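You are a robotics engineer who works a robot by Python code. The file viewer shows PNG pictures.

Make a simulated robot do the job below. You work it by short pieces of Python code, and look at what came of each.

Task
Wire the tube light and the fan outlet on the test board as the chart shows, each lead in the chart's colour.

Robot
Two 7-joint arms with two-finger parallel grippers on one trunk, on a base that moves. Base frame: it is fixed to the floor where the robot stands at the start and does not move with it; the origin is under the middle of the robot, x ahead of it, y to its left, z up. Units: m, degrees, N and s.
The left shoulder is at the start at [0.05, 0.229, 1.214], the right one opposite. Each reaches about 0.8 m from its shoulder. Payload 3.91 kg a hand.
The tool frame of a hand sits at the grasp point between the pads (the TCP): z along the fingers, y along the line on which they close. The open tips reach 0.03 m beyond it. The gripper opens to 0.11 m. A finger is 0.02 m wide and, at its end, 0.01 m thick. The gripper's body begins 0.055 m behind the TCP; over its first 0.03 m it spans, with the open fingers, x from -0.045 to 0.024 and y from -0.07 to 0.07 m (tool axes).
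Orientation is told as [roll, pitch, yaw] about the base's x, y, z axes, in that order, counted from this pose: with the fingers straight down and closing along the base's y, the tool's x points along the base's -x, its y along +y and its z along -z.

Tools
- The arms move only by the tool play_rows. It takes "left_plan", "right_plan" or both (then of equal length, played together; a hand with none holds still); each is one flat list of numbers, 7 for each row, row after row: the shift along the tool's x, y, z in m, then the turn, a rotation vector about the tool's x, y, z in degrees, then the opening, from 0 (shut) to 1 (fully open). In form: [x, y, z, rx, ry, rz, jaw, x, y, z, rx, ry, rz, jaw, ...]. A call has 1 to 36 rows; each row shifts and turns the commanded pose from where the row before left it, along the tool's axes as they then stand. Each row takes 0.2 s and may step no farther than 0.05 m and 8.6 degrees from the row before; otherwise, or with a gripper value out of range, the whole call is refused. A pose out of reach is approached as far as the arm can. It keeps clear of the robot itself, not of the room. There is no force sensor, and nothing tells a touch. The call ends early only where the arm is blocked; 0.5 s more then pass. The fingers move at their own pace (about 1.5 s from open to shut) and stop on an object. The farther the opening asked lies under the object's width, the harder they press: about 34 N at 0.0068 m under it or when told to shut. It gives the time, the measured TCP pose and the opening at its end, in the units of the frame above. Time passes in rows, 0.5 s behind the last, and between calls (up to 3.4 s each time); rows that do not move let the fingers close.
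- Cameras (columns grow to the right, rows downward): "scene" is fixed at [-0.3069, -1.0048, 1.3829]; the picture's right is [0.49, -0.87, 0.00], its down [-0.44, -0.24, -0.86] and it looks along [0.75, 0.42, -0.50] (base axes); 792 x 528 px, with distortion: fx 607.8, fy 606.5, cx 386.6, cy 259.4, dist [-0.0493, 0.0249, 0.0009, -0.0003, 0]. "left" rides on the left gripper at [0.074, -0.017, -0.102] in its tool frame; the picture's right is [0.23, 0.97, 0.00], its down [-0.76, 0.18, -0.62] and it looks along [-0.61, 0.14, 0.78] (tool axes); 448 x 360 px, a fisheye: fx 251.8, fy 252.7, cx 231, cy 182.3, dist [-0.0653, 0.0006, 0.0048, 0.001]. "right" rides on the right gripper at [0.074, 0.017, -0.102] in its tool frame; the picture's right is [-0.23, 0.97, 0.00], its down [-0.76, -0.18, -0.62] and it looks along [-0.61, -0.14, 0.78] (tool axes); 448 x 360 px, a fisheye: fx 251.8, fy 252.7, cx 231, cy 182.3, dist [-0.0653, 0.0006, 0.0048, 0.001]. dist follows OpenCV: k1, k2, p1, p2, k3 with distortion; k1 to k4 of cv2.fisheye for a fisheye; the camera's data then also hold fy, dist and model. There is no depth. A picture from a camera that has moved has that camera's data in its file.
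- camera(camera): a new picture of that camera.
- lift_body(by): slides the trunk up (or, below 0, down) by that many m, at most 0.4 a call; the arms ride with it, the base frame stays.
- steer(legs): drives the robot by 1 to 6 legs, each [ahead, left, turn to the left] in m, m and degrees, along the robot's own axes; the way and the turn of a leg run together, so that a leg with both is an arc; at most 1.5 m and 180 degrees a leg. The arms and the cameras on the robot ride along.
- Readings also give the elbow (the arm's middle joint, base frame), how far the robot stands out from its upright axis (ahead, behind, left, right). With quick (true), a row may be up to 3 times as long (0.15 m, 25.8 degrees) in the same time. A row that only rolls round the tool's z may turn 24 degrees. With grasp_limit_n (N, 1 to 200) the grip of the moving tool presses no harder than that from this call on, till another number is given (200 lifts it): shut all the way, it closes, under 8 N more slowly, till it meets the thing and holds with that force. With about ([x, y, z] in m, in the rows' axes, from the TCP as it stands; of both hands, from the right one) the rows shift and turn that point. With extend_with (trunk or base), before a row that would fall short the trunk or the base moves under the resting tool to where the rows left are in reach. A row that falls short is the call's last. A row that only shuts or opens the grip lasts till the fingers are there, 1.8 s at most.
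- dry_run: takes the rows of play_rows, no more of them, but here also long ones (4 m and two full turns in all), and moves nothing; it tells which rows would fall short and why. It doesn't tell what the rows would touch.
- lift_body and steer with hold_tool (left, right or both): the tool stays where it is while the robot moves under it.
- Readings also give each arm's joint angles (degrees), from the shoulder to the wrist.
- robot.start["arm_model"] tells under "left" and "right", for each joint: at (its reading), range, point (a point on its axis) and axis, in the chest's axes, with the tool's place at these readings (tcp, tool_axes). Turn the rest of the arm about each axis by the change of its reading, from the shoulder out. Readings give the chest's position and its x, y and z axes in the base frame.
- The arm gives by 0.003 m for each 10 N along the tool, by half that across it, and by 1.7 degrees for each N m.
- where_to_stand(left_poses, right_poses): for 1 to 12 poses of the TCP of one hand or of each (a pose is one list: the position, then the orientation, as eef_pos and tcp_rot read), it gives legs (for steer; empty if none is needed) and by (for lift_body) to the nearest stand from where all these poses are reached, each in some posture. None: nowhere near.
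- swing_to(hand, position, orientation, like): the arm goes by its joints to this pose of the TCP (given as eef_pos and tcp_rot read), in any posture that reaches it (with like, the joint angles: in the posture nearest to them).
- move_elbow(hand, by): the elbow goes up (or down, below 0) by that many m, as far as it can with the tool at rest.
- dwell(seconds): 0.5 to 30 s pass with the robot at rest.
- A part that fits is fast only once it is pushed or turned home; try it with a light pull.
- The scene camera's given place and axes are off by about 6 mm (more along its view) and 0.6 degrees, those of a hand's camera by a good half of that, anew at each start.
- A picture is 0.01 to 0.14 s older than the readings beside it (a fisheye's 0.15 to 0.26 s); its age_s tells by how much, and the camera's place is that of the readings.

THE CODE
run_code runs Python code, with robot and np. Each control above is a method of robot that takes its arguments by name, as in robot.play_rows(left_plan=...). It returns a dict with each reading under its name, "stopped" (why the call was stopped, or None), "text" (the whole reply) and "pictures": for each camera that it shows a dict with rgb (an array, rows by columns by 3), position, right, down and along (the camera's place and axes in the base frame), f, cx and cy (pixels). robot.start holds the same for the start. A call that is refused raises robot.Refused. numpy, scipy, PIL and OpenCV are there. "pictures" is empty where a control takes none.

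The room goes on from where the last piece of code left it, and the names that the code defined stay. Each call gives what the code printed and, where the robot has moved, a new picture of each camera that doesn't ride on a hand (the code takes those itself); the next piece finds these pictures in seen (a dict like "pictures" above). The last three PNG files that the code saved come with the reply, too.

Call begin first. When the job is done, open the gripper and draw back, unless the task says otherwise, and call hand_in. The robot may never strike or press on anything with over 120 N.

Request:
begin()

```text
The code runs in /workdir/runs/start0.
time: 0.0
left_eef_pos: [0.352, -0.0067, 1.1149]
left_tcp_rot: [0.0, 0.1, 0.0]
left_finger_gap: 0.1101
left_joint angles: [103.1, 15.7, -86.2, 107.3, -75.7, 93.2, -87.6]
left_elbow: [0.3484, 0.2922, 1.2832]
right_eef_pos: [0.0564, -0.5899, 1.1603]
right_tcp_rot: [0.0, 0.1, 0.1]
right_finger_gap: 0.1102
right_joint angles: [120.1, 26.8, 68.3, 109.4, -117.3, -87.4, -140.7]
right_elbow: [0.2782, -0.385, 1.355]
trunk travel left (down, up): [-0.434, 0.069]
robot x, y, heading: [-0.0024, 0.0022, 0.1]
stands out: [0.411, 0.295, 0.344, 0.659]
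chest position: [-0.0005, 0.0001, 1.2131]
chest axes: [[1.0, 0.0, 0.0], [0.0, 1.0, 0.0], [0.0, 0.0, 1.0]]
at 0 s; pictures: scene
```

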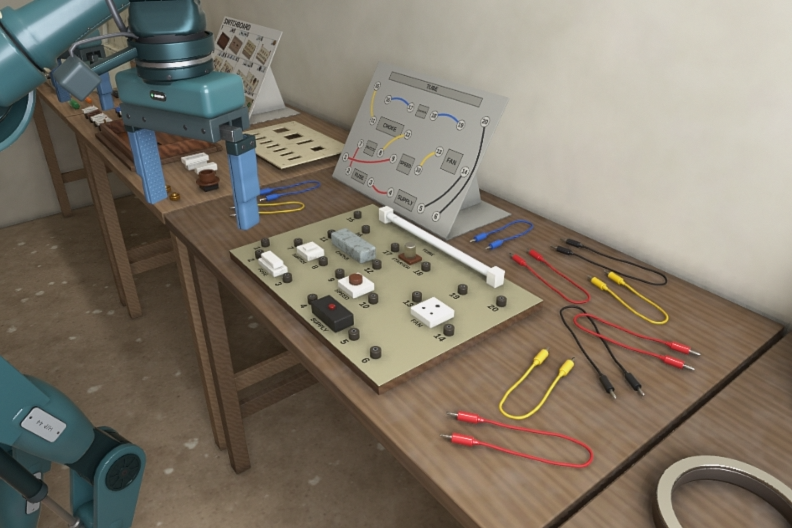

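```python
import json
from PIL import Image
for k,v in robot.start.items():
    if k not in('pictures','text'): print(k, v)
P={}
for c in ['scene','left','right']:
    r=robot.camera(camera=c)
    p=r['pictures'][c]
    P[c]=p
    print(c,{k:v for k,v in p.items() if k!='rgb'})
Image.fromarray(P['left']['rgb']).resize((896,720),Image.LANCZOS).save('l.png')
Image.fromarray(P['right']['rgb']).resize((896,720),Image.LANCZOS).save('r.png')
Image.fromarray(P['scene']['rgb']).crop((320,50,530,250)).resize((1260,1200),Image.LANCZOS).save('s.png')
```

```text
stopped None
time 0.0
left_eef_pos [0.352, -0.0067, 1.1149]
left_tcp_rot [0.0, 0.1, 0.0]
left_finger_gap 0.1101
left_joint angles [103.1, 15.7, -86.2, 107.3, -75.7, 93.2, -87.6]
left_elbow [0.3484, 0.2922, 1.2832]
right_eef_pos [0.0564, -0.5899, 1.1603]
right_tcp_rot [0.0, 0.1, 0.1]
right_finger_gap 0.1102
right_joint angles [120.1, 26.8, 68.3, 109.4, -117.3, -87.4, -140.7]
right_elbow [0.2782, -0.385, 1.355]
trunk travel left (down, up) [-0.434, 0.069]
robot x, y, heading [-0.0024, 0.0022, 0.1]
stands out [0.411, 0.295, 0.344, 0.659]
chest position [-0.0005, 0.0001, 1.2131]
chest axes [[1.0, 0.0, 0.0], [0.0, 1.0, 0.0], [0.0, 0.0, 1.0]]
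arm_model {'left': {'at': [103.14, 15.67, -86.21, 107.27, -75.72, 93.15, -87.56], 'range': [[-66.0, 170.0], [-23.0, 147.0], [-147.0, 147.0], [2.0, 144.0], [-164.0, 164.0], [-115.0, 115.0], [-172.0, 172.0]], 'point': [[0.05, 0.1646, 0.0], [0.05, 0.229, 0.0], [0.1372, 0.2541, 0.0203], [0.3456, 0.2935, 0.0703], [0.3609, 0.1972, 0.0806], [0.3523, -0.0063, 0.0918], [0.3523, -0.0063, 0.0368]], 'axis': [[0.0, -1.0, 0.0], [-0.2272, 0.0, 0.9738], [-0.9377, -0.27, -0.2188], [0.2441, -0.0637, -0.9676], [0.0422, 0.9976, -0.055], [0.9991, -0.0422, 0.0], [0.0, 0.0001, 1.0]], 'slides': [False, False, False, False, False, False, False], 'tcp': [0.3523, -0.0063, -0.0982], 'tool_axes': [[-1.0, -0.0003, 0.0], [-0.0003, 1.0, -0.0001], [0.0, -0.0001, -1.0]]}, 'right': {'at': [120.08, 26.83, 68.34, 109.36, -117.3, -87.4, -140.69], 'range': [[-66.0, 170.0], [-23.0, 147.0], [-147.0, 147.0], [2.0, 144.0], [-164.0, 164.0], [-115.0, 115.0], [-172.0, 172.0]], 'point': [[0.05, -0.1646, 0.0], [0.05, -0.229, 0.0], [0.1218, -0.271, 0.0416], [0.2784, -0.3855, 0.1408], [0.2152, -0.4603, 0.1457], [0.0575, -0.5894, 0.1364], [0.0575, -0.5894, 0.0814]], 'axis': [[0.0, -1.0, 0.0], [0.5012, 0.0, -0.8653], [0.7722, -0.4513, 0.4472], [0.3217, -0.3294, -0.8877], [-0.7729, -0.6329, -0.0452], [-0.6336, 0.7737, 0.0], [-0.0001, 0.0, -1.0]], 'slides': [False, False, False, False, False, False, False], 'tcp': [0.0575, -0.5894, -0.0536], 'tool_axes': [[-1.0, -0.0001, 0.0001], [-0.0001, 1.0, 0.0], [-0.0001, 0.0, -1.0]]}}
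scene {'position': array([-0.3069, -1.0048,  1.3829]), 'right': array([ 0.4856, -0.8742,  0.    ]), 'down': array([-0.4411, -0.245 , -0.8634]), 'along': array([ 0.7547,  0.4193, -0.5046]), 'f': 607.8, 'cx': 386.6, 'cy': 259.4, 'fy': 606.5, 'dist': array([-0.0493,  0.0249,  0.0009, -0.0003,  0.    ]), 'model': 'radial', 'age_s': 0.107}
left {'position': array([ 0.2787, -0.0243,  1.2167]), 'right': array([-0.2277,  0.9737, -0.0011]), 'down': array([0.7613, 0.1788, 0.6233]), 'along': array([ 0.6072,  0.1411, -0.782 ]), 'f': 251.8, 'cx': 231.0, 'cy': 182.3, 'fy': 252.7, 'dist': array([-0.0653,  0.0006,  0.0048,  0.001 ]), 'model': 'fisheye', 'age_s': 0.185}
right {'position': array([-0.0159, -0.5726,  1.2625]), 'right': array([ 2.260e-01,  9.742e-01, -2.000e-04]), 'down': array([ 0.7616, -0.1764,  0.6236]), 'along': array([ 0.6074, -0.1411, -0.7817]), 'f': 251.8, 'cx': 231.0, 'cy': 182.3, 'fy': 252.7, 'dist': array([-0.0653,  0.0006,  0.0048,  0.001 ]), 'model': 'fisheye', 'age_s': 0.19}
at 0 s; pictures: l.png, r.png, s.png
```

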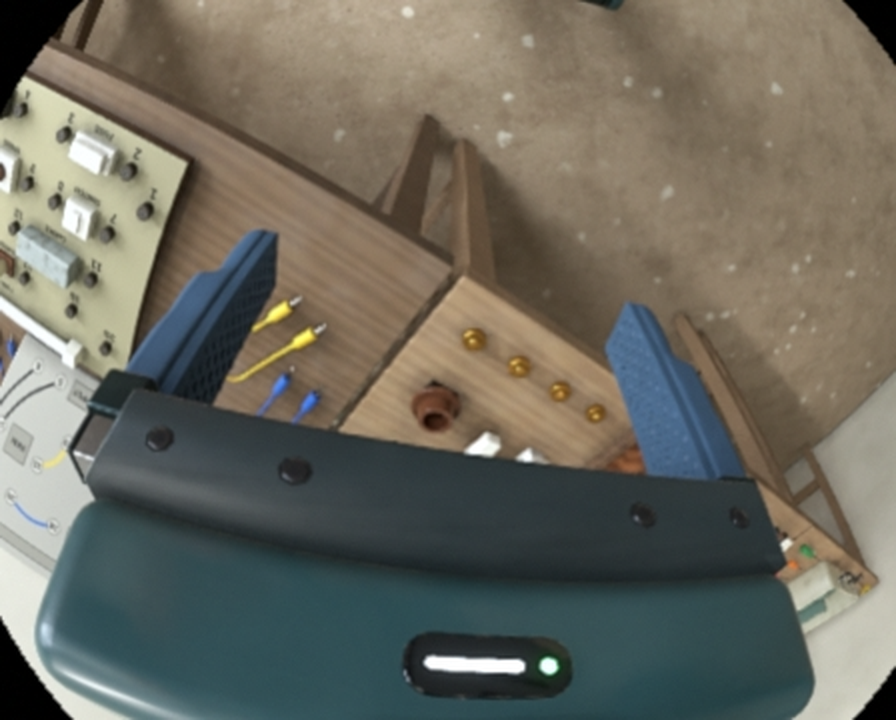

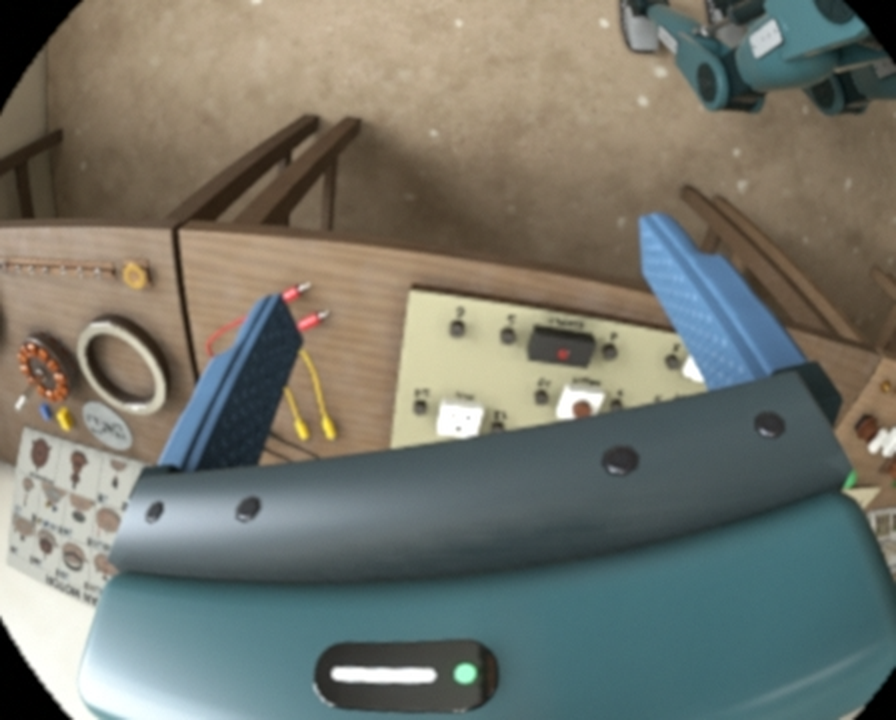

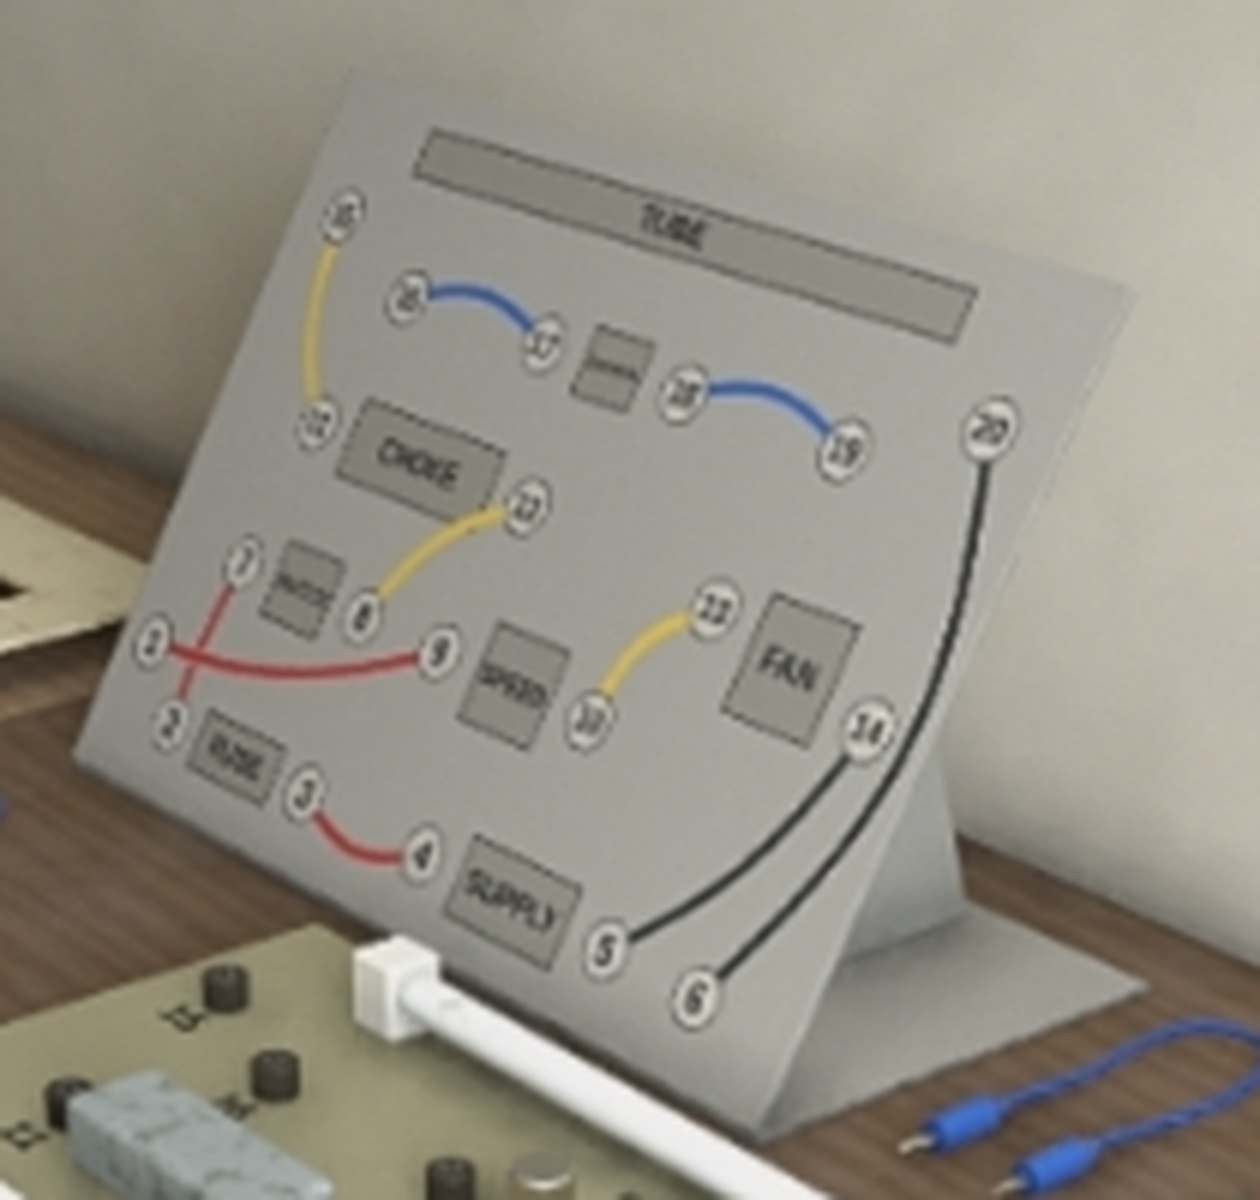

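```python
lib = r'''
import numpy as np, cv2, pickle
from PIL import Image, ImageDraw
from scipy.spatial.transform import Rotation as Rot
np.set_printoptions(precision=4, suppress=True, linewidth=150)
def Kof(p): return np.array([[p['f'],0,p['cx']],[0,p['fy'],p['cy']],[0,0,1.]])
def Rof(p):
    R=np.stack([p['right'],p['down'],p['along']],1)
    u,s,vt=np.linalg.svd(R); return u@vt
def ray(p,uv):
    uv=np.array(uv,float).reshape(-1,1,2)
    if p['model']=='fisheye':
        x=(uv[:,0,0]-p['cx'])/p['f']; y=(uv[:,0,1]-p['cy'])/p['fy']
        td=np.hypot(x,y); t=td.copy(); k=p['dist']
        for i in range(12):
            t=t-(t*(1+k[0]*t**2+k[1]*t**4+k[2]*t**6+k[3]*t**8)-td)/(1+3*k[0]*t**2+5*k[1]*t**4+7*k[2]*t**6+9*k[3]*t**8)
        s=np.sin(t)/np.maximum(td,1e-9)
        d=np.stack([x*s,y*s,np.cos(t)],1)
    else:
        n=cv2.undistortPoints(uv,Kof(p),np.array(p['dist'],float))[:,0]
        d=np.c_[n,np.ones(len(n))]; d/=np.linalg.norm(d,axis=1)[:,None]
    d=d@Rof(p).T
    return d if len(d)>1 else d[0]
def proj(p,X):
    X=np.array(X,float); sh=X.shape; X=X.reshape(-1,3)
    c=(X-p['position'])@Rof(p)
    k=p['dist']
    if p['model']=='fisheye':
        r=np.hypot(c[:,0],c[:,1]); t=np.arctan2(r,c[:,2])
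        td=t*(1+k[0]*t**2+k[1]*t**4+k[2]*t**6+k[3]*t**8)
        s=td/np.maximum(r,1e-12)
        o=np.stack([c[:,0]*s*p['f']+p['cx'],c[:,1]*s*p['fy']+p['cy']],1)
    else:
        x=c[:,0]/c[:,2]; y=c[:,1]/c[:,2]; r2=x*x+y*y
        a=1+k[0]*r2+k[1]*r2**2+k[4]*r2**3
        xx=x*a+2*k[2]*x*y+k[3]*(r2+2*x*x); yy=y*a+k[2]*(r2+2*y*y)+2*k[3]*x*y
        o=np.stack([xx*p['f']+p['cx'],yy*p['fy']+p['cy']],1)
    return o.reshape(sh[:-1]+(2,))
def onz(p,uv,z):
    d=np.atleast_2d(ray(p,uv)); t=(z-p['position'][2])/d[:,2]
    o=p['position']+d*t[:,None]
    return o if len(o)>1 else o[0]
def tri(obs):
    A=np.zeros((3,3));b=np.zeros(3)
    for p,uv in obs:
        d=ray(p,uv); M=np.eye(3)-np.outer(d,d); A+=M; b+=M@p['position']
    X=np.linalg.solve(A,b)
    return X,[np.round(proj(p,X)-np.array(uv),1) for p,uv in obs]
def zoom(p,box,s,fn,grid=20,marks=None):
    rgb=p['rgb'] if isinstance(p,dict) else p
    x0,y0,x1,y1=[int(round(v)) for v in box]
    im=Image.fromarray(rgb).crop((x0,y0,x1,y1)).resize(((x1-x0)*s,(y1-y0)*s),Image.BICUBIC)
    d=ImageDraw.Draw(im)
    if grid:
        for x in range(-(-x0//grid)*grid,x1,grid):
            X=(x-x0+.5)*s; d.line([X,0,X,8],fill=(255,0,255)); d.text((X+2,8),str(x),fill=(255,0,255))
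        for y in range(-(-y0//grid)*grid,y1,grid):
            Y=(y-y0+.5)*s; d.line([0,Y,8,Y],fill=(255,0,255)); d.text((10,Y-5),str(y),fill=(255,0,255))
    if marks is not None:
        for m in np.array(marks).reshape(-1,2):
            X=(m[0]-x0+.5)*s;Y=(m[1]-y0+.5)*s
            d.line([X-5,Y,X+5,Y],fill=(0,255,0)); d.line([X,Y-5,X,Y+5],fill=(0,255,0))
    if fn: im.save(fn)
    return im
R0=np.diag([-1.,1,-1])
def rpy2R(r): return Rot.from_euler('xyz',r,degrees=True).as_matrix()@R0
def R2rpy(R): return Rot.from_matrix(R@R0).as_euler('xyz',degrees=True)
'''
open('lib.py','w').write(lib); exec(lib)
S0=P['scene']
print(tri([(S0,(379,387)),(P['right'],(412/2,289/2))]))
print(tri([(S0,(230,254)),(P['left'],(190/2,160/2))]))
print(tri([(S0,(376,349)),(P['right'],(457/2,329/2))]))
zoom(S0,(220,170,560,400),4,'s.png')
zoom(S0,(420,200,740,490),4,'s2.png')
```

```text
(array([ 0.2349, -0.6864,  0.8071]), [array([-3.5,  3.4]), array([-0.7,  3.1])])
(array([ 0.4244, -0.2527,  0.805 ]), [array([-1.5,  1.3]), array([-1.1,  1.7])])
(array([ 0.288 , -0.6504,  0.8207]), [array([-3.8,  4. ]), array([-0.8,  3.7])])
at 0 s; pictures: s.png, s2.png
```

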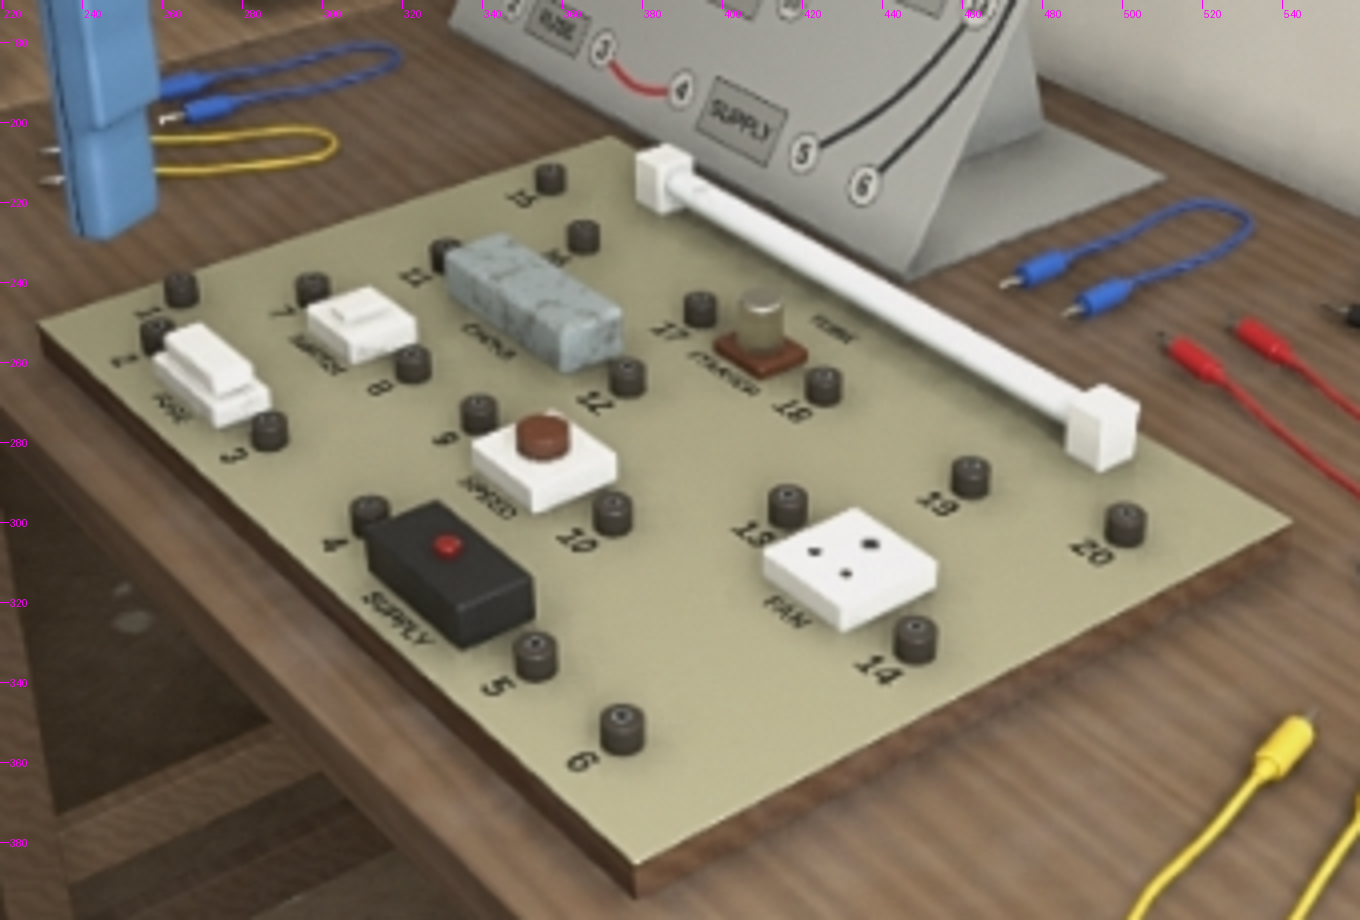

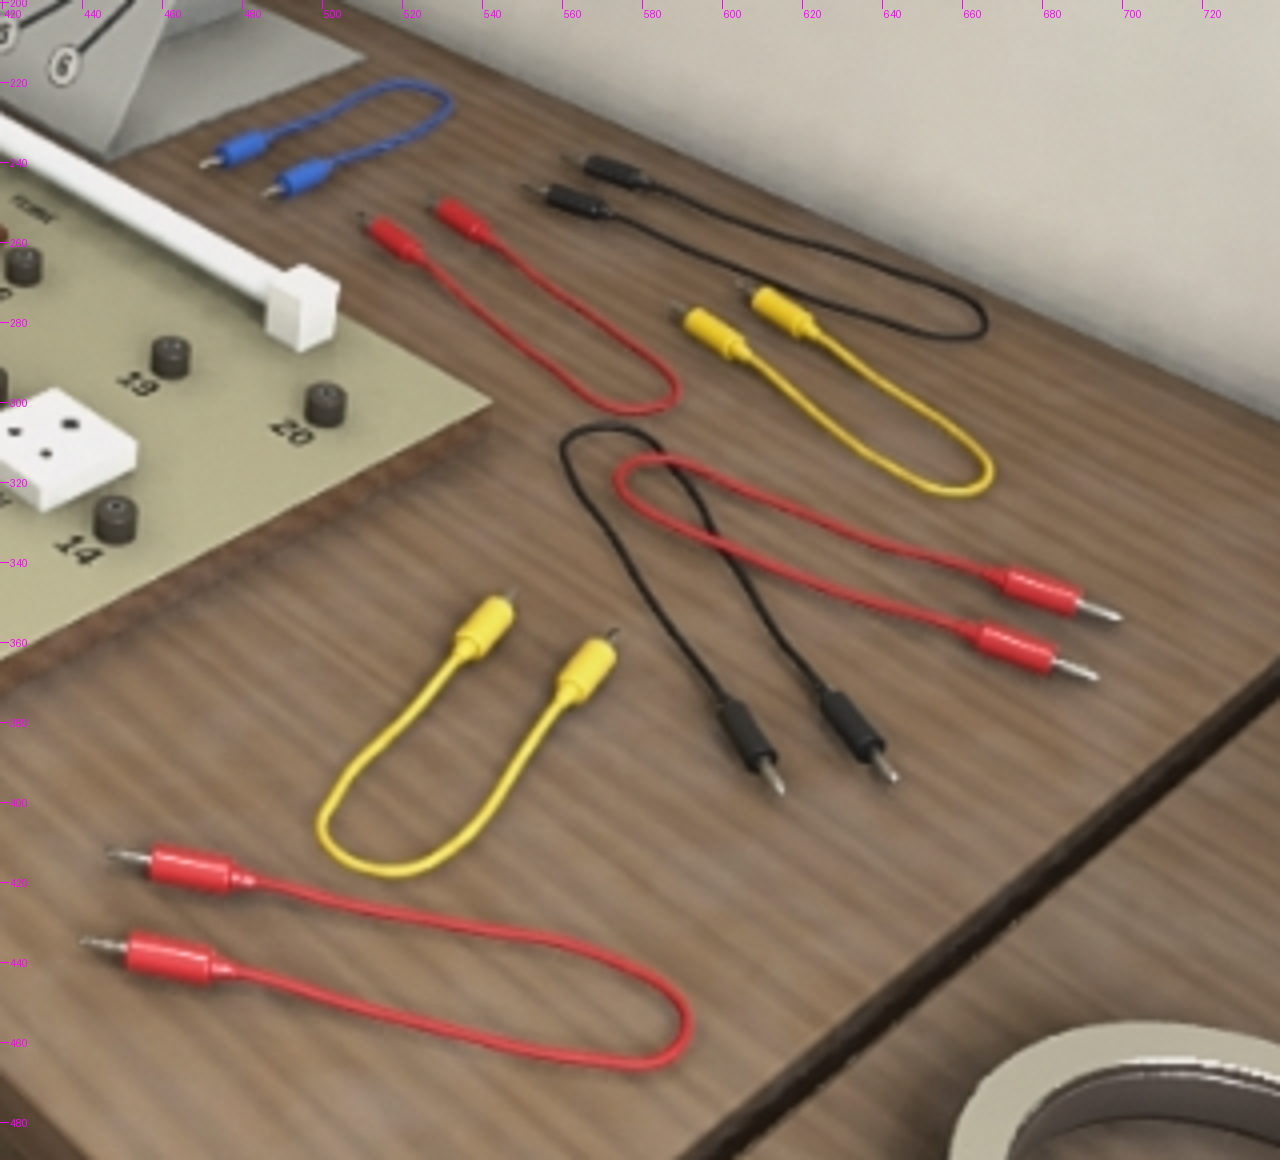

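```python
lib2=r'''
def ortho(p,z,c,ang,w,h,res,fn=None,step=0.05):
    # up in the image = direction ang (deg), centre c
    a=np.radians(ang); up=np.array([np.cos(a),np.sin(a)]); rt=np.array([np.sin(a),-np.cos(a)])
    W=int(w/res);H=int(h/res)
    u,v=np.meshgrid(np.arange(W),np.arange(H))
    XY=np.array(c[:2])+((u-W/2)*res)[...,None]*rt+((H/2-v)*res)[...,None]*up
    X=np.dstack([XY,np.full((H,W),z)])
    uv=proj(p,X).astype(np.float32)
    img=cv2.remap(p['rgb'],uv[...,0],uv[...,1],cv2.INTER_CUBIC)
    back=((X-p['position'])@Rof(p))[...,2]<0.02
    img[back]=0
    im=Image.fromarray(img)
    if step:
        d=ImageDraw.Draw(im)
        lo=XY.reshape(-1,2).min(0);hi=XY.reshape(-1,2).max(0)
        for x in np.arange(np.floor(lo[0]/step),hi[0]/step+1)*step:
            for y in np.arange(np.floor(lo[1]/step),hi[1]/step+1)*step:
                q=np.array([x,y])-c[:2]; U=q@rt/res+W/2; V=H/2-q@up/res
                if 0<=U<W and 0<=V<H:
                    d.line([U-3,V,U+3,V],fill=(0,255,255)); d.line([U,V-3,U,V+3],fill=(0,255,255))
                    if abs(x/step/2-round(x/step/2))<.01 and abs(y/step/2-round(y/step/2))<.01: d.text((U+3,V+2),'%.2f,%.2f'%(x,y),fill=(0,255,255))
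    if fn: im.save(fn)
    return im
'''
open('lib.py','a').write(lib2); exec(lib2)
ortho(S0,0.795,np.array([0.45,-0.6]),-23.6,1.4,0.9,0.001,'o.png')
for n,uv in dict(c1=(379,385),c2=(229.5,250),c3=(542,299.5),c4=(372,203.5)).items(): print(n,onz(S0,uv,0.805))
```

```text
c1 [ 0.2486 -0.6841  0.805 ]
c2 [ 0.4412 -0.2402  0.805 ]
c3 [ 0.5675 -0.8209  0.805 ]
c4 [ 0.7589 -0.3753  0.805 ]
at 0 s; pictures: o.png
```

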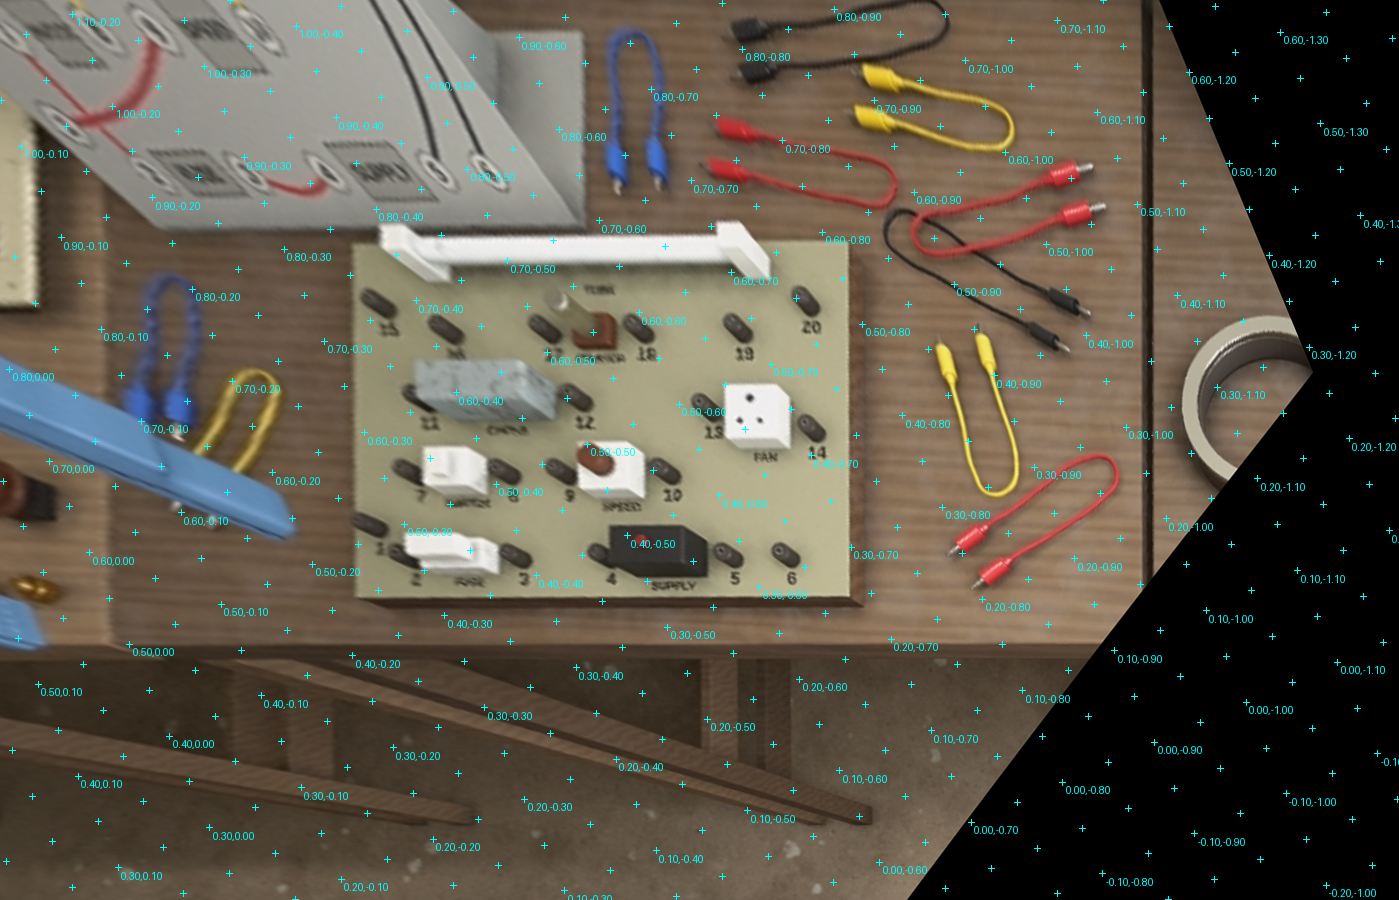

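```python
import time
lib3=r'''
from scipy.optimize import least_squares
AM=robot.start['arm_model']
def unit(v): v=np.array(v,float); return v/np.linalg.norm(v)
def rv(ax,deg): return Rot.from_rotvec(unit(ax)*np.radians(deg)).as_matrix()
def _rod(a,t):
    K=np.array([[0,-a[2],a[1]],[a[2],0,-a[0]],[-a[1],a[0],0]]); return np.eye(3)+np.sin(t)*K+(1-np.cos(t))*K@K
_AM={h:dict(at=np.array(AM[h]['at']),pt=np.array(AM[h]['point']),ax=np.array([unit(a) for a in AM[h]['axis']]),tcp=np.array(AM[h]['tcp']),R=np.array(AM[h]['tool_axes']).T,rng=np.array(AM[h]['range'])) for h in('left','right')}
def fk(h,q,full=False):
    m=_AM[h]; R=np.eye(3); t=np.zeros(3); pts=[];axs=[]
    for i in range(7):
        pts.append(R@m['pt'][i]+t); axs.append(R@m['ax'][i])
        Ri=_rod(m['ax'][i],np.radians(q[i]-m['at'][i])); ti=m['pt'][i]-Ri@m['pt'][i]
        t=R@ti+t; R=R@Ri
    if full: return R@m['tcp']+t,R@m['R'],np.array(pts),np.array(axs)
    return R@m['tcp']+t,R@m['R']
ST={}
def upd(r):
    for k,v in r.items():
        if k not in('pictures','text'): ST[k]=v
    if r.get('stopped'): print('STOPPED:',r['stopped'])
    return r
def pose(h): return np.array(ST[h+'_eef_pos']),rpy2R(ST[h+'_tcp_rot'])
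def chest(): return np.array(ST['chest position']),np.array(ST['chest axes']).T
def joints(h): return np.array(ST[h+'_joint angles'])
def ik1(h,p,R,q0,ch=None,it=60):
    cp,cR=ch or chest(); p=cR.T@(p-cp); R=cR.T@R
    rng=_AM[h]['rng']; q=np.array(q0,float)
    for i in range(it):
        x,Rx,pts,axs=fk(h,q,True)
        e=np.r_[p-x,0.2*Rot.from_matrix(R@Rx.T).as_rotvec()]
        if np.linalg.norm(e)<2e-4: break
        J=np.r_[np.cross(axs,x-pts).T,0.2*axs.T]
        w=np.ones(7)
        for k in range(2):
            Jw=J*w
            dq=np.degrees(w*(Jw.T@np.linalg.solve(Jw@Jw.T+2e-4*np.eye(6),e)))
            bad=((q<=rng[:,0]+1.01)&(dq<0))|((q>=rng[:,1]-1.01)&(dq>0))
            if not bad.any(): break
            w[bad]=0
        dq*=min(1,25/max(np.abs(dq).max(),1e-9))
        q=np.clip(q+dq,rng[:,0]+1,rng[:,1]-1)
    return q,np.linalg.norm(e),cR@pts[3]+cp
def iks(h,p,R,ch=None,n=24,seed=0):
    rs=np.random.RandomState(seed); rng=_AM[h]['rng']; out=[]
    for i in range(n):
        q0=joints(h) if i==0 else rs.uniform(rng[:,0]*.8,rng[:,1]*.8)
        q,e,el=ik1(h,p,R,q0,ch)
        if e<1e-3: out.append((np.minimum(q-rng[:,0],rng[:,1]-q).min(),q,el))
    out.sort(key=lambda t:-t[0]); return out
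ANG=-23.6
U=np.array([np.cos(np.radians(ANG)),np.sin(np.radians(ANG)),0]); V=np.array([-U[1],U[0],0]); Z=np.array([0,0,1.])
TM=np.stack([U,V,Z],1)
def T(u,v,z): return TM@np.array([u,v,z],float)
def tv(p): return np.array(p)@TM
def hd(deg): return np.cos(np.radians(deg))*U+np.sin(np.radians(deg))*V
def Rt(head,tilt,roll=0):
    # fingers lean from straight down by tilt toward heading head (table frame); roll 0: camera on the underside/back, 180: on top/front
    return rv(Z,ANG+head)@rv([0,1,0],-tilt)@R0@rv([0,0,1],roll)
JAW={'left':1.,'right':1.}
def mkrows(p0,Ra,wps,jaw,step=0.04,astep=7.5):
    rows=[];p=p0;R=Ra
    for w in wps:
        p1=p if w[0] is None else np.array(w[0],float); R1=R if w[1] is None else w[1]
        if len(w)>2 and w[2] is not None: jaw=w[2]
        r=Rot.from_matrix(R.T@R1).as_rotvec()
        n=max(1,int(np.ceil(np.linalg.norm(p1-p)/step)),int(np.ceil(np.degrees(np.linalg.norm(r))/astep)))
        if len(w)>3: n=max(n,w[3])
        d=(p1-p)/n; dR=Rot.from_rotvec(r/n).as_matrix()
        for i in range(n):
            rows.append(list(R.T@d)+list(np.degrees(r/n))+[jaw]); R=R@dR
        p=p1;R=R1
    return rows,jaw
def flat(rows): return [float(x) for r in rows for x in r]
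def play(L=None,Rr=None,**kw):
    n=max(len(L or []),len(Rr or []))
    if L: L=L+[[0]*6+[L[-1][6]]]*(n-len(L))
    if Rr: Rr=Rr+[[0]*6+[Rr[-1][6]]]*(n-len(Rr))
    for i in range(0,n,36):
        a=dict(kw)
        if L: a['left_plan']=flat(L[i:i+36])
        if Rr: a['right_plan']=flat(Rr[i:i+36])
        r=upd(robot.play_rows(**a))
        if r.get('stopped') or 'short' in r['text']:
            print(r['text'][:600]); return False
    return True
def go(h,*wps,step=0.04,astep=7.5,**kw):
    p,R=pose(h); rows,j=mkrows(p,R,wps,JAW[h],step,astep); JAW[h]=j
    return play(rows if h=='left' else None,rows if h=='right' else None,**kw)
def go2(wl,wr,step=0.04,astep=7.5,**kw):
    L,JAW['left']=mkrows(*pose('left'),wl,JAW['left'],step,astep); Rr,JAW['right']=mkrows(*pose('right'),wr,JAW['right'],step,astep)
    return play(L,Rr,**kw)
def rel(h,d,n=1,step=0.04,**kw):
    p,R=pose(h); return go(h,(p+np.array(d,float),None,None,n),step=step,**kw)
def dry(h,*wps):
    p,R=pose(h); rows,j=mkrows(p,R,wps,JAW[h],0.3,45)
    return robot.dry_run(**{h+'_plan':flat(rows)})['text']
def grip(h,gap,**kw):
    JAW[h]=float(np.clip(gap/0.11,0,1)); rows=[[0]*6+[JAW[h]]]
    play(rows if h=='left' else None,rows if h=='right' else None,**kw); return ST[h+'_finger_gap']
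def swing(h,p,R,like=None):
    a=dict(hand=h,position=[float(x) for x in p],orientation=[float(x) for x in R2rpy(R)])
    if like is not None: a['like']=[float(x) for x in like]
    return upd(robot.swing_to(**a))
def base():
    x,y,hh=ST['robot x, y, heading']; q=tv([x,y,0]); return np.array([q[0],q[1],hh-ANG])
def drive(u,v,head=0,**kw):
    x,y,hh=ST['robot x, y, heading']; t=T(u,v,0); d=rv(Z,-hh)@(t-np.array([x,y,0])); dh=head+ANG-hh
    if abs(dh)>1: legs=[[d[0],d[1],0],[0,0,dh]]
    else: legs=[[d[0],d[1],0]]
    r=upd(robot.steer(legs=[[float(x) for x in l] for l in legs],**kw)); return r
def stat():
    for h in('left','right'):
        p,R=pose(h); print(h,'uvz',tv(p),'z',tv(R[:,2]).round(2),'x',tv(R[:,0]).round(2),'gap',ST[h+'_finger_gap'],'q',joints(h).round(0),'elb',tv(ST[h+'_elbow']).round(2))
    print('base',base(),'chest z',ST['chest position'][2],'out',ST['stands out'],'t',ST['time'])
'''
open('lib.py','a').write(lib3); exec(lib3)
upd(robot.start); stat()
for h in ('left','right'):
    x,R,pts,axs=fk(h,joints(h),True); print(np.linalg.norm(pts[3]-pts[1]),np.linalg.norm(pts[5]-pts[3]))
    x,R,pts,axs=fk(h,np.zeros(7),True); print(x,R,pts,axs,sep='\n')
print(dry('right',(np.array([0.35,-0.25,1.15]),rpy2R([0,0,0]))))
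print(dry('left',(np.array([0.35,0.2,1.15]),rpy2R([0,0,0]))))
r=robot.camera(camera='right'); print(r['text'])
```

```text
left uvz [0.3252 0.1348 1.1149] z [-0. -0. -1.] x [-0.92 -0.4   0.  ] gap 0.1101 q [103.  16. -86. 107. -76.  93. -88.] elb [0.2  0.41 1.28]
right uvz [ 0.2878 -0.518   1.1603] z [-0. -0. -1.] x [-0.92 -0.4   0.  ] gap 0.1102 q [ 120.   27.   68.  109. -117.  -87. -141.] elb [ 0.41 -0.24  1.36]
base [-0.0031  0.0011 23.7   ] chest z 1.2131 out [0.411, 0.295, 0.344, 0.659] t 0.0
0.31061503453544026 0.30064460698441653
[ 0.0499  0.229  -0.8   ]
[[-1.      0.0001 -0.0001]
 [ 0.0001  1.     -0.0002]
 [ 0.0001 -0.0002 -1.    ]]
[[ 0.05    0.1646  0.    ]
 [ 0.05    0.229   0.    ]
 [ 0.0499  0.229  -0.093 ]
 [ 0.0699  0.229  -0.31  ]
 [ 0.0499  0.2291 -0.406 ]
 [ 0.0499  0.229  -0.61  ]
 [ 0.0499  0.229  -0.665 ]]
[[ 0.     -1.      0.    ]
 [ 1.      0.     -0.0001]
 [ 0.0001  0.0001  1.    ]
 [ 0.0001 -1.      0.0001]
 [ 0.0001  0.0002  1.    ]
 [-0.     -1.      0.0002]
 [ 0.0001  0.0002  1.    ]]
0.310617852226083 0.3006515923789528
[ 0.0497 -0.2289 -0.8   ]
[[-1.     -0.0001 -0.0002]
 [-0.0001  1.      0.0001]
 [ 0.0002  0.0001 -1.    ]]
[[ 0.05   -0.1646  0.    ]
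 [ 0.05   -0.229   0.    ]
 [ 0.05   -0.229  -0.093 ]
 [ 0.07   -0.229  -0.31  ]
 [ 0.0499 -0.229  -0.4059]
 [ 0.0498 -0.229  -0.61  ]
 [ 0.0498 -0.229  -0.665 ]]
[[ 0.     -1.      0.    ]
 [-1.      0.     -0.    ]
 [-0.0001  0.     -1.    ]
 [ 0.     -1.     -0.0001]
 [-0.0001  0.0002 -1.    ]
 [ 0.     -1.     -0.0002]
 [-0.0002  0.0001 -1.    ]]
right hand would fall short: row 2 (row 2: joint 2, 6 at its end (1 is at the shoulder); short by 0.167 m and 0.0 degrees; another posture of the arm reaches the last pose; with extend_with the robot looks for a place from which the rows are in reach)
every row is in reach
taken
at 0 s; pictures: scene
```

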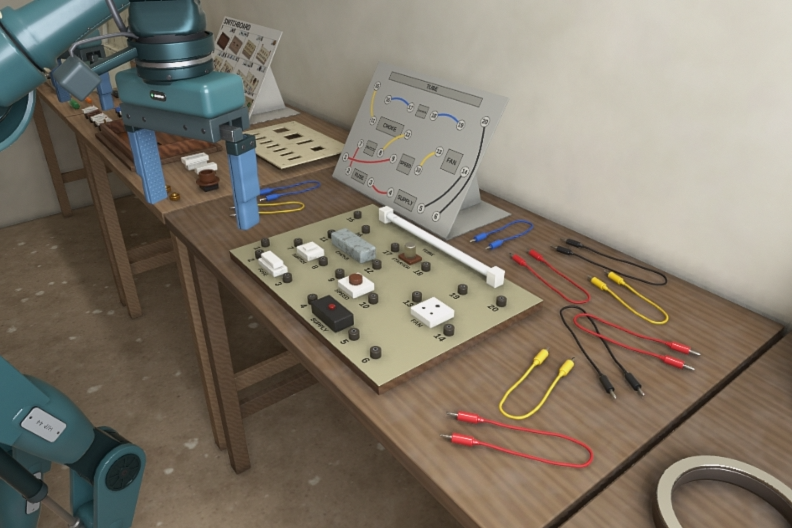

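```python
Rf=rv([0,1,0],-40)@R0
for h,y in(('left',0.2),('right',-0.2)):
    t=time.time()
    s=iks(h,np.array([0.45,y,1.06]),Rf)
    print(h,time.time()-t)
    for m,q,el in s[:10]: print(round(m),q.round(0),el.round(2))
print(robot.where_to_stand(right_poses=[[*map(float,T(1.03,-0.42,0.81)),*map(float,R2rpy(Rt(0,45)))]]))
```

```text
left 0.3527529239654541
11 [  43.   44.  -39.  133. -144.  102. -125.] [0.22 0.44 1.06]
11 [  63.   55.  -62.  133. -135.   90. -112.] [0.22 0.47 1.13]
11 [  99.   58. -101.  133. -129.   75.  -98.] [0.23 0.48 1.24]
10 [  39.   40.  -33.  133.   33. -105.   50.] [0.22 0.42 1.03]
9 [-44. 138.  36. 133.  54. -52. 101.] [0.23 0.43 1.37]
8 [  36.   37.  -30.  133.   31. -107.   47.] [0.21 0.41 1.02]
2 [  30.   24.  -20.  133.   20. -113.   33.] [0.21 0.35 0.97]
2 [ 136.   42. -145.  133. -126.   52.  -78.] [0.23 0.43 1.38]
1 [  23.  -22.    4.  133.  -21. -112.  -19.] [0.18 0.12 0.96]
1 [ 23. -22.   4. 133. 159. 112. 161.] [0.18 0.12 0.96]
right 0.3565194606781006
11 [  63.   55.  -62.  133. -135.   90. -112.] [ 0.22 -0.47  1.14]
11 [  43.   44.  -39.  133. -144.  102. -125.] [ 0.22 -0.44  1.06]
10 [  39.   40.  -33.  133.   33. -105.   50.] [ 0.22 -0.42  1.03]
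9 [-44. 138.  36. 133.  54. -52. 102.] [ 0.23 -0.43  1.37]
9 [  37.   38.  -31.  133.   31. -106.   48.] [ 0.21 -0.41  1.02]
2 [  30.   24.  -20.  133.   20. -113.   33.] [ 0.21 -0.35  0.97]
2 [ 136.   42. -145.  133. -126.   52.  -78.] [ 0.23 -0.43  1.38]
1 [ 23. -22.   4. 133. 159. 113. 161.] [ 0.18 -0.12  0.96]
1 [  23.  -22.    4.  133.  -21. -112.  -19.] [ 0.18 -0.12  0.96]
1 [  23.  -22.    4.  133.  -21. -112.  -19.] [ 0.18 -0.11  0.96]
{'stopped': None, 'text': 'legs: [[0.15, -0.3, 0.0]]\nby: -0.2', 'legs': [[0.15, -0.3, 0.0]], 'by': -0.2, 'pictures': {}}
at 0 s; pictures: scene
```

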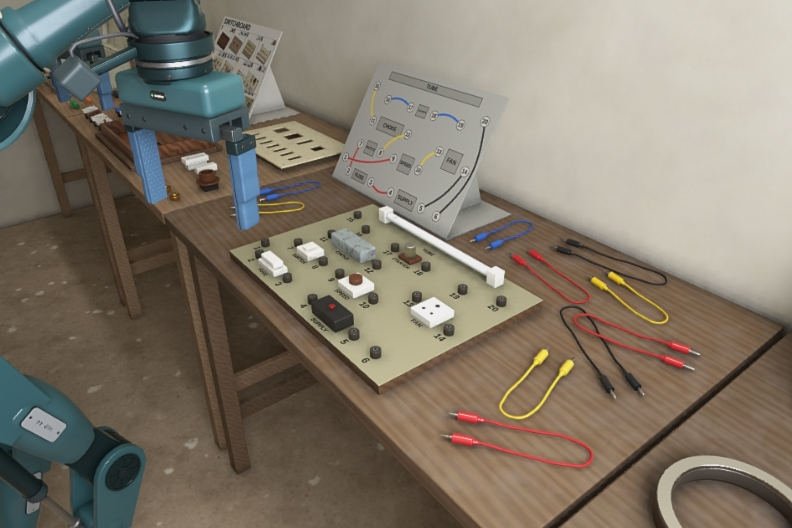

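```python
go('left',(np.array([0.42,0.22,1.15]),rv([0,1,0],-20)@R0))
try:
    r=swing('right',np.array([0.42,-0.22,1.15]),rv([0,1,0],-20)@R0,like=[90,50,-90,125,-120,90,-95]); print(r['text'])
except robot.Refused as e: print(e)
stat()
```

```text
it found no way there; nothing moved
left uvz [0.2971 0.3711 1.1502] z [ 0.32  0.14 -0.94] x [-0.86 -0.38 -0.35] gap 0.1101 q [ 106.   58.  -84.  123.  -91.   93. -116.] elb [0.01 0.53 1.26]
right uvz [ 0.2881 -0.5183  1.16  ] z [-0. -0. -1.] x [-0.92 -0.4   0.  ] gap 0.1102 q [ 120.   27.   68.  109. -118.  -88. -141.] elb [ 0.41 -0.24  1.35]
base [-0.0031  0.0011 23.7   ] chest z 1.2115 out [0.442, 0.295, 0.543, 0.66] t 1.9
at 2 s; pictures: scene
```

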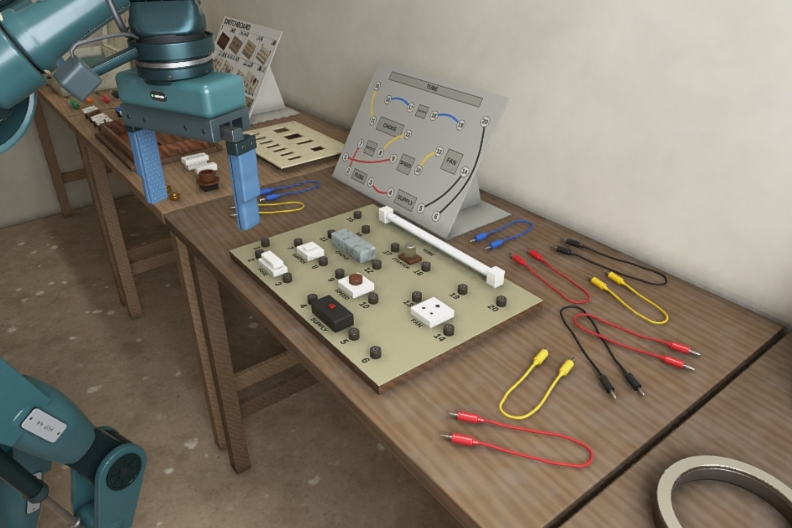

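```python
qa=joints('right'); qb=joints('left').copy(); qb[6]=-100
cp,cR=chest()
for s in np.linspace(0,1,11):
    q=qa+(qb-qa)*s; x,R,pts,axs=fk('right',q,True)
    print(round(s,1),(x+cp).round(2),'uvz',tv(x+cp).round(2),'z',R[:,2].round(2),'wr',(pts[5]+cp).round(2),'el',(pts[3]+cp).round(2))
```

```text
0.0 [ 0.06 -0.59  1.16] uvz [ 0.29 -0.52  1.16] z [-0. -0. -1.] wr [ 0.06 -0.59  1.35] el [ 0.28 -0.39  1.35]
0.1 [-0.05 -0.62  1.25] uvz [ 0.2  -0.59  1.25] z [-0.39 -0.33 -0.86] wr [ 0.02 -0.55  1.41] el [ 0.27 -0.4   1.35]
0.2 [-0.14 -0.59  1.37] uvz [ 0.11 -0.59  1.37] z [-0.76 -0.44 -0.47] wr [ 0.01 -0.5   1.46] el [ 0.27 -0.41  1.34]
0.3 [-0.16 -0.5   1.51] uvz [ 0.05 -0.53  1.51] z [-0.95 -0.31  0.03] wr [ 0.02 -0.45  1.51] el [ 0.26 -0.42  1.34]
0.4 [-0.12 -0.38  1.63] uvz [ 0.04 -0.4   1.63] z [-0.87  0.02  0.49] wr [ 0.05 -0.39  1.54] el [ 0.26 -0.43  1.33]
0.5 [-0.01 -0.25  1.69] uvz [ 0.09 -0.23  1.69] z [-0.53  0.42  0.74] wr [ 0.09 -0.33  1.55] el [ 0.25 -0.44  1.32]
0.6 [ 0.14 -0.15  1.67] uvz [ 0.19 -0.08  1.67] z [-0.04  0.72  0.69] wr [ 0.15 -0.28  1.54] el [ 0.25 -0.45  1.31]
0.7 [ 0.29 -0.09  1.58] uvz [0.3  0.04 1.58] z [0.42 0.84 0.35] wr [ 0.21 -0.25  1.52] el [ 0.24 -0.46  1.3 ]
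0.8 [ 0.4  -0.09  1.44] uvz [0.4  0.08 1.44] z [ 0.68  0.72 -0.15] wr [ 0.27 -0.23  1.47] el [ 0.24 -0.46  1.29]
0.9 [ 0.44 -0.14  1.28] uvz [0.46 0.05 1.28] z [ 0.65  0.41 -0.64] wr [ 0.32 -0.22  1.4 ] el [ 0.23 -0.47  1.28]
1.0 [ 0.42 -0.22  1.15] uvz [ 0.47 -0.03  1.15] z [ 0.35  0.   -0.94] wr [ 0.35 -0.22  1.33] el [ 0.22 -0.48  1.26]
at 2 s; pictures: none, as the robot has not moved
```

```python
W=[qa,np.array([110,45,60,55,-117,-60,-135.]),np.array([95,50,10,45,-110,-15,-125.]),np.array([95,50,-45,50,-100,25,-115.]),np.array([100,55,-84,80,-95,70,-105.]),qb]
for a,b in zip(W[:-1],W[1:]):
  for s in (0.5,1):
    q=a+(b-a)*s; x,R,pts,axs=fk('right',q,True)
    print(round(s,1),(x+cp).round(2),'uvz',tv(x+cp).round(2),'z',R[:,2].round(2),'wr',(pts[5]+cp).round(2),'el',(pts[3]+cp).round(2), 'dcam',np.linalg.norm(x+cp-S0['position']).round(2))
```

```text
0.5 [ 0.04 -0.74  1.23] uvz [ 0.33 -0.66  1.23] z [-0.39 -0.32 -0.87] wr [ 0.11 -0.68  1.39] el [ 0.26 -0.43  1.32] dcam 0.46
1 [ 0.09 -0.86  1.29] uvz [ 0.43 -0.75  1.29] z [-0.53 -0.64 -0.56] wr [ 0.19 -0.74  1.4 ] el [ 0.24 -0.46  1.29] dcam 0.43
0.5 [ 0.16 -0.86  1.49] uvz [ 0.49 -0.73  1.49] z [-0.5  -0.84  0.2 ] wr [ 0.25 -0.7   1.46] el [ 0.24 -0.47  1.27] dcam 0.5
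1 [ 0.36 -0.8   1.59] uvz [ 0.65 -0.59  1.59] z [ 0.06 -0.71  0.7 ] wr [ 0.34 -0.66  1.45] el [ 0.24 -0.47  1.25] dcam 0.72
0.5 [ 0.54 -0.65  1.6 ] uvz [ 0.75 -0.38  1.6 ] z [ 0.61 -0.34  0.72] wr [ 0.42 -0.59  1.46] el [ 0.25 -0.46  1.25] dcam 0.94
1 [ 0.68 -0.52  1.47] uvz [ 0.83 -0.21  1.47] z [ 0.97 -0.01  0.25] wr [ 0.49 -0.52  1.42] el [ 0.26 -0.46  1.24] dcam 1.1
0.5 [ 0.69 -0.4   1.34] uvz [ 0.79 -0.09  1.34] z [ 0.93  0.21 -0.29] wr [ 0.51 -0.43  1.4 ] el [ 0.25 -0.46  1.25] dcam 1.17
1 [ 0.62 -0.34  1.17] uvz [ 0.7  -0.06  1.17] z [ 0.57  0.13 -0.81] wr [ 0.51 -0.36  1.33] el [ 0.24 -0.47  1.25] dcam 1.16
0.5 [ 0.53 -0.26  1.17] uvz [ 0.59 -0.03  1.17] z [ 0.44  0.13 -0.89] wr [ 0.44 -0.28  1.34] el [ 0.23 -0.48  1.26] dcam 1.14
1 [ 0.42 -0.22  1.15] uvz [ 0.47 -0.03  1.15] z [ 0.35  0.   -0.94] wr [ 0.35 -0.22  1.33] el [ 0.22 -0.48  1.26] dcam 1.09
at 2 s; pictures: none, as the robot has not moved
```

```python
for q in W[1:]:
    cp,cR=chest(); x,R=fk('right',q)
    try:
        r=swing('right',cR@x+cp,cR@R,like=q); print(joints('right'),ST['time'])
    except robot.Refused as e: print(e); break
stat()
```

```text
[ 109.8   45.    60.5   55.4 -116.9  -59.6 -135.3] 4.0
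[  95.4   49.9   10.    44.7 -110.7  -15.1 -124.7] 6.1
[  93.7   49.9  -43.2   50.4 -100.6   25.  -115.5] 8.3
[ 100.3   55.3  -83.8   80.2  -94.8   70.2 -105. ] 10.2
[105.4  58.4 -83.3 123.1 -90.7  93.5 -99.9] 12.1
left uvz [0.2972 0.3707 1.1498] z [ 0.32  0.14 -0.94] x [-0.86 -0.38 -0.35] gap 0.1101 q [ 106.   58.  -84.  123.  -91.   93. -116.] elb [0.01 0.53 1.26]
right uvz [ 0.4726 -0.0342  1.1535] z [ 0.32  0.14 -0.94] x [-0.94 -0.12 -0.33] gap 0.1102 q [ 105.   58.  -83.  123.  -91.   94. -100.] elb [ 0.4  -0.36  1.26]
base [-0.0031  0.0011 23.7   ] chest z 1.2137 out [0.454, 0.295, 0.544, 0.544] t 12.1
at 12 s; pictures: scene
```

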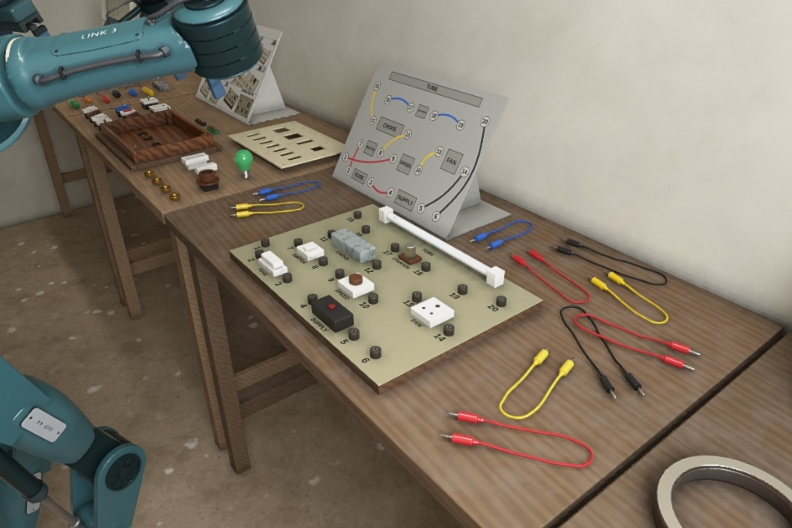

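```python
SC=seen['scene']
r=drive(0.03,-0.28); print(r['text'])
def cam(c):
    p=robot.camera(camera=c)['pictures'][c]
    if c!='scene': p['tcp'],p['R']=pose(c); p['hand']=c
    return p
def both(fn='b.png',s=2):
    a,b=cam('left'),cam('right')
    Image.fromarray(np.hstack([a['rgb'],b['rgb']])).resize((int(896*s),int(360*s)),Image.BICUBIC).save(fn); return a,b
a,b=both(); stat()
```

```text
time: 16.4
left_eef_pos: [0.3917, -0.2399, 1.149]
left_tcp_rot: [-0.2, -20.2, -23.4]
left_finger_gap: 0.1101
left_joint angles: [105.7, 58.5, -84.3, 123.1, -90.9, 92.8, -115.5]
left_elbow: [0.3148, 0.0777, 1.2646]
right_eef_pos: [0.2153, -0.6447, 1.1536]
right_tcp_rot: [5.7, -19.4, -39.9]
right_finger_gap: 0.1102
right_joint angles: [105.3, 58.4, -83.3, 123.0, -90.6, 93.5, -100.0]
right_elbow: [-0.0696, -0.8065, 1.2651]
trunk travel left (down, up): [-0.433, 0.07]
robot x, y, heading: [-0.0815, -0.277, -23.3]
stands out: [0.455, 0.295, 0.544, 0.544]
chest position: [-0.0819, -0.2763, 1.2131]
chest axes: [[0.9177, -0.3973, 0.0], [0.3973, 0.9177, -0.0003], [0.0001, 0.0003, 1.0]]
left uvz [ 0.455 -0.063  1.149] z [ 0.35 -0.   -0.94] x [-0.94 -0.   -0.35] gap 0.1101 q [ 106.   58.  -84.  123.  -91.   93. -116.] elb [0.26 0.2  1.26]
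right uvz [ 0.4554 -0.5046  1.1536] z [ 0.35  0.   -0.94] x [-0.91  0.26 -0.33] gap 0.1102 q [ 105.   58.  -83.  123.  -91.   94. -100.] elb [ 0.26 -0.77  1.27]
base [ 0.0362 -0.2865  0.3   ] chest z 1.2131 out [0.455, 0.295, 0.544, 0.544] t 16.4
at 16 s; pictures: scene, b.png
```

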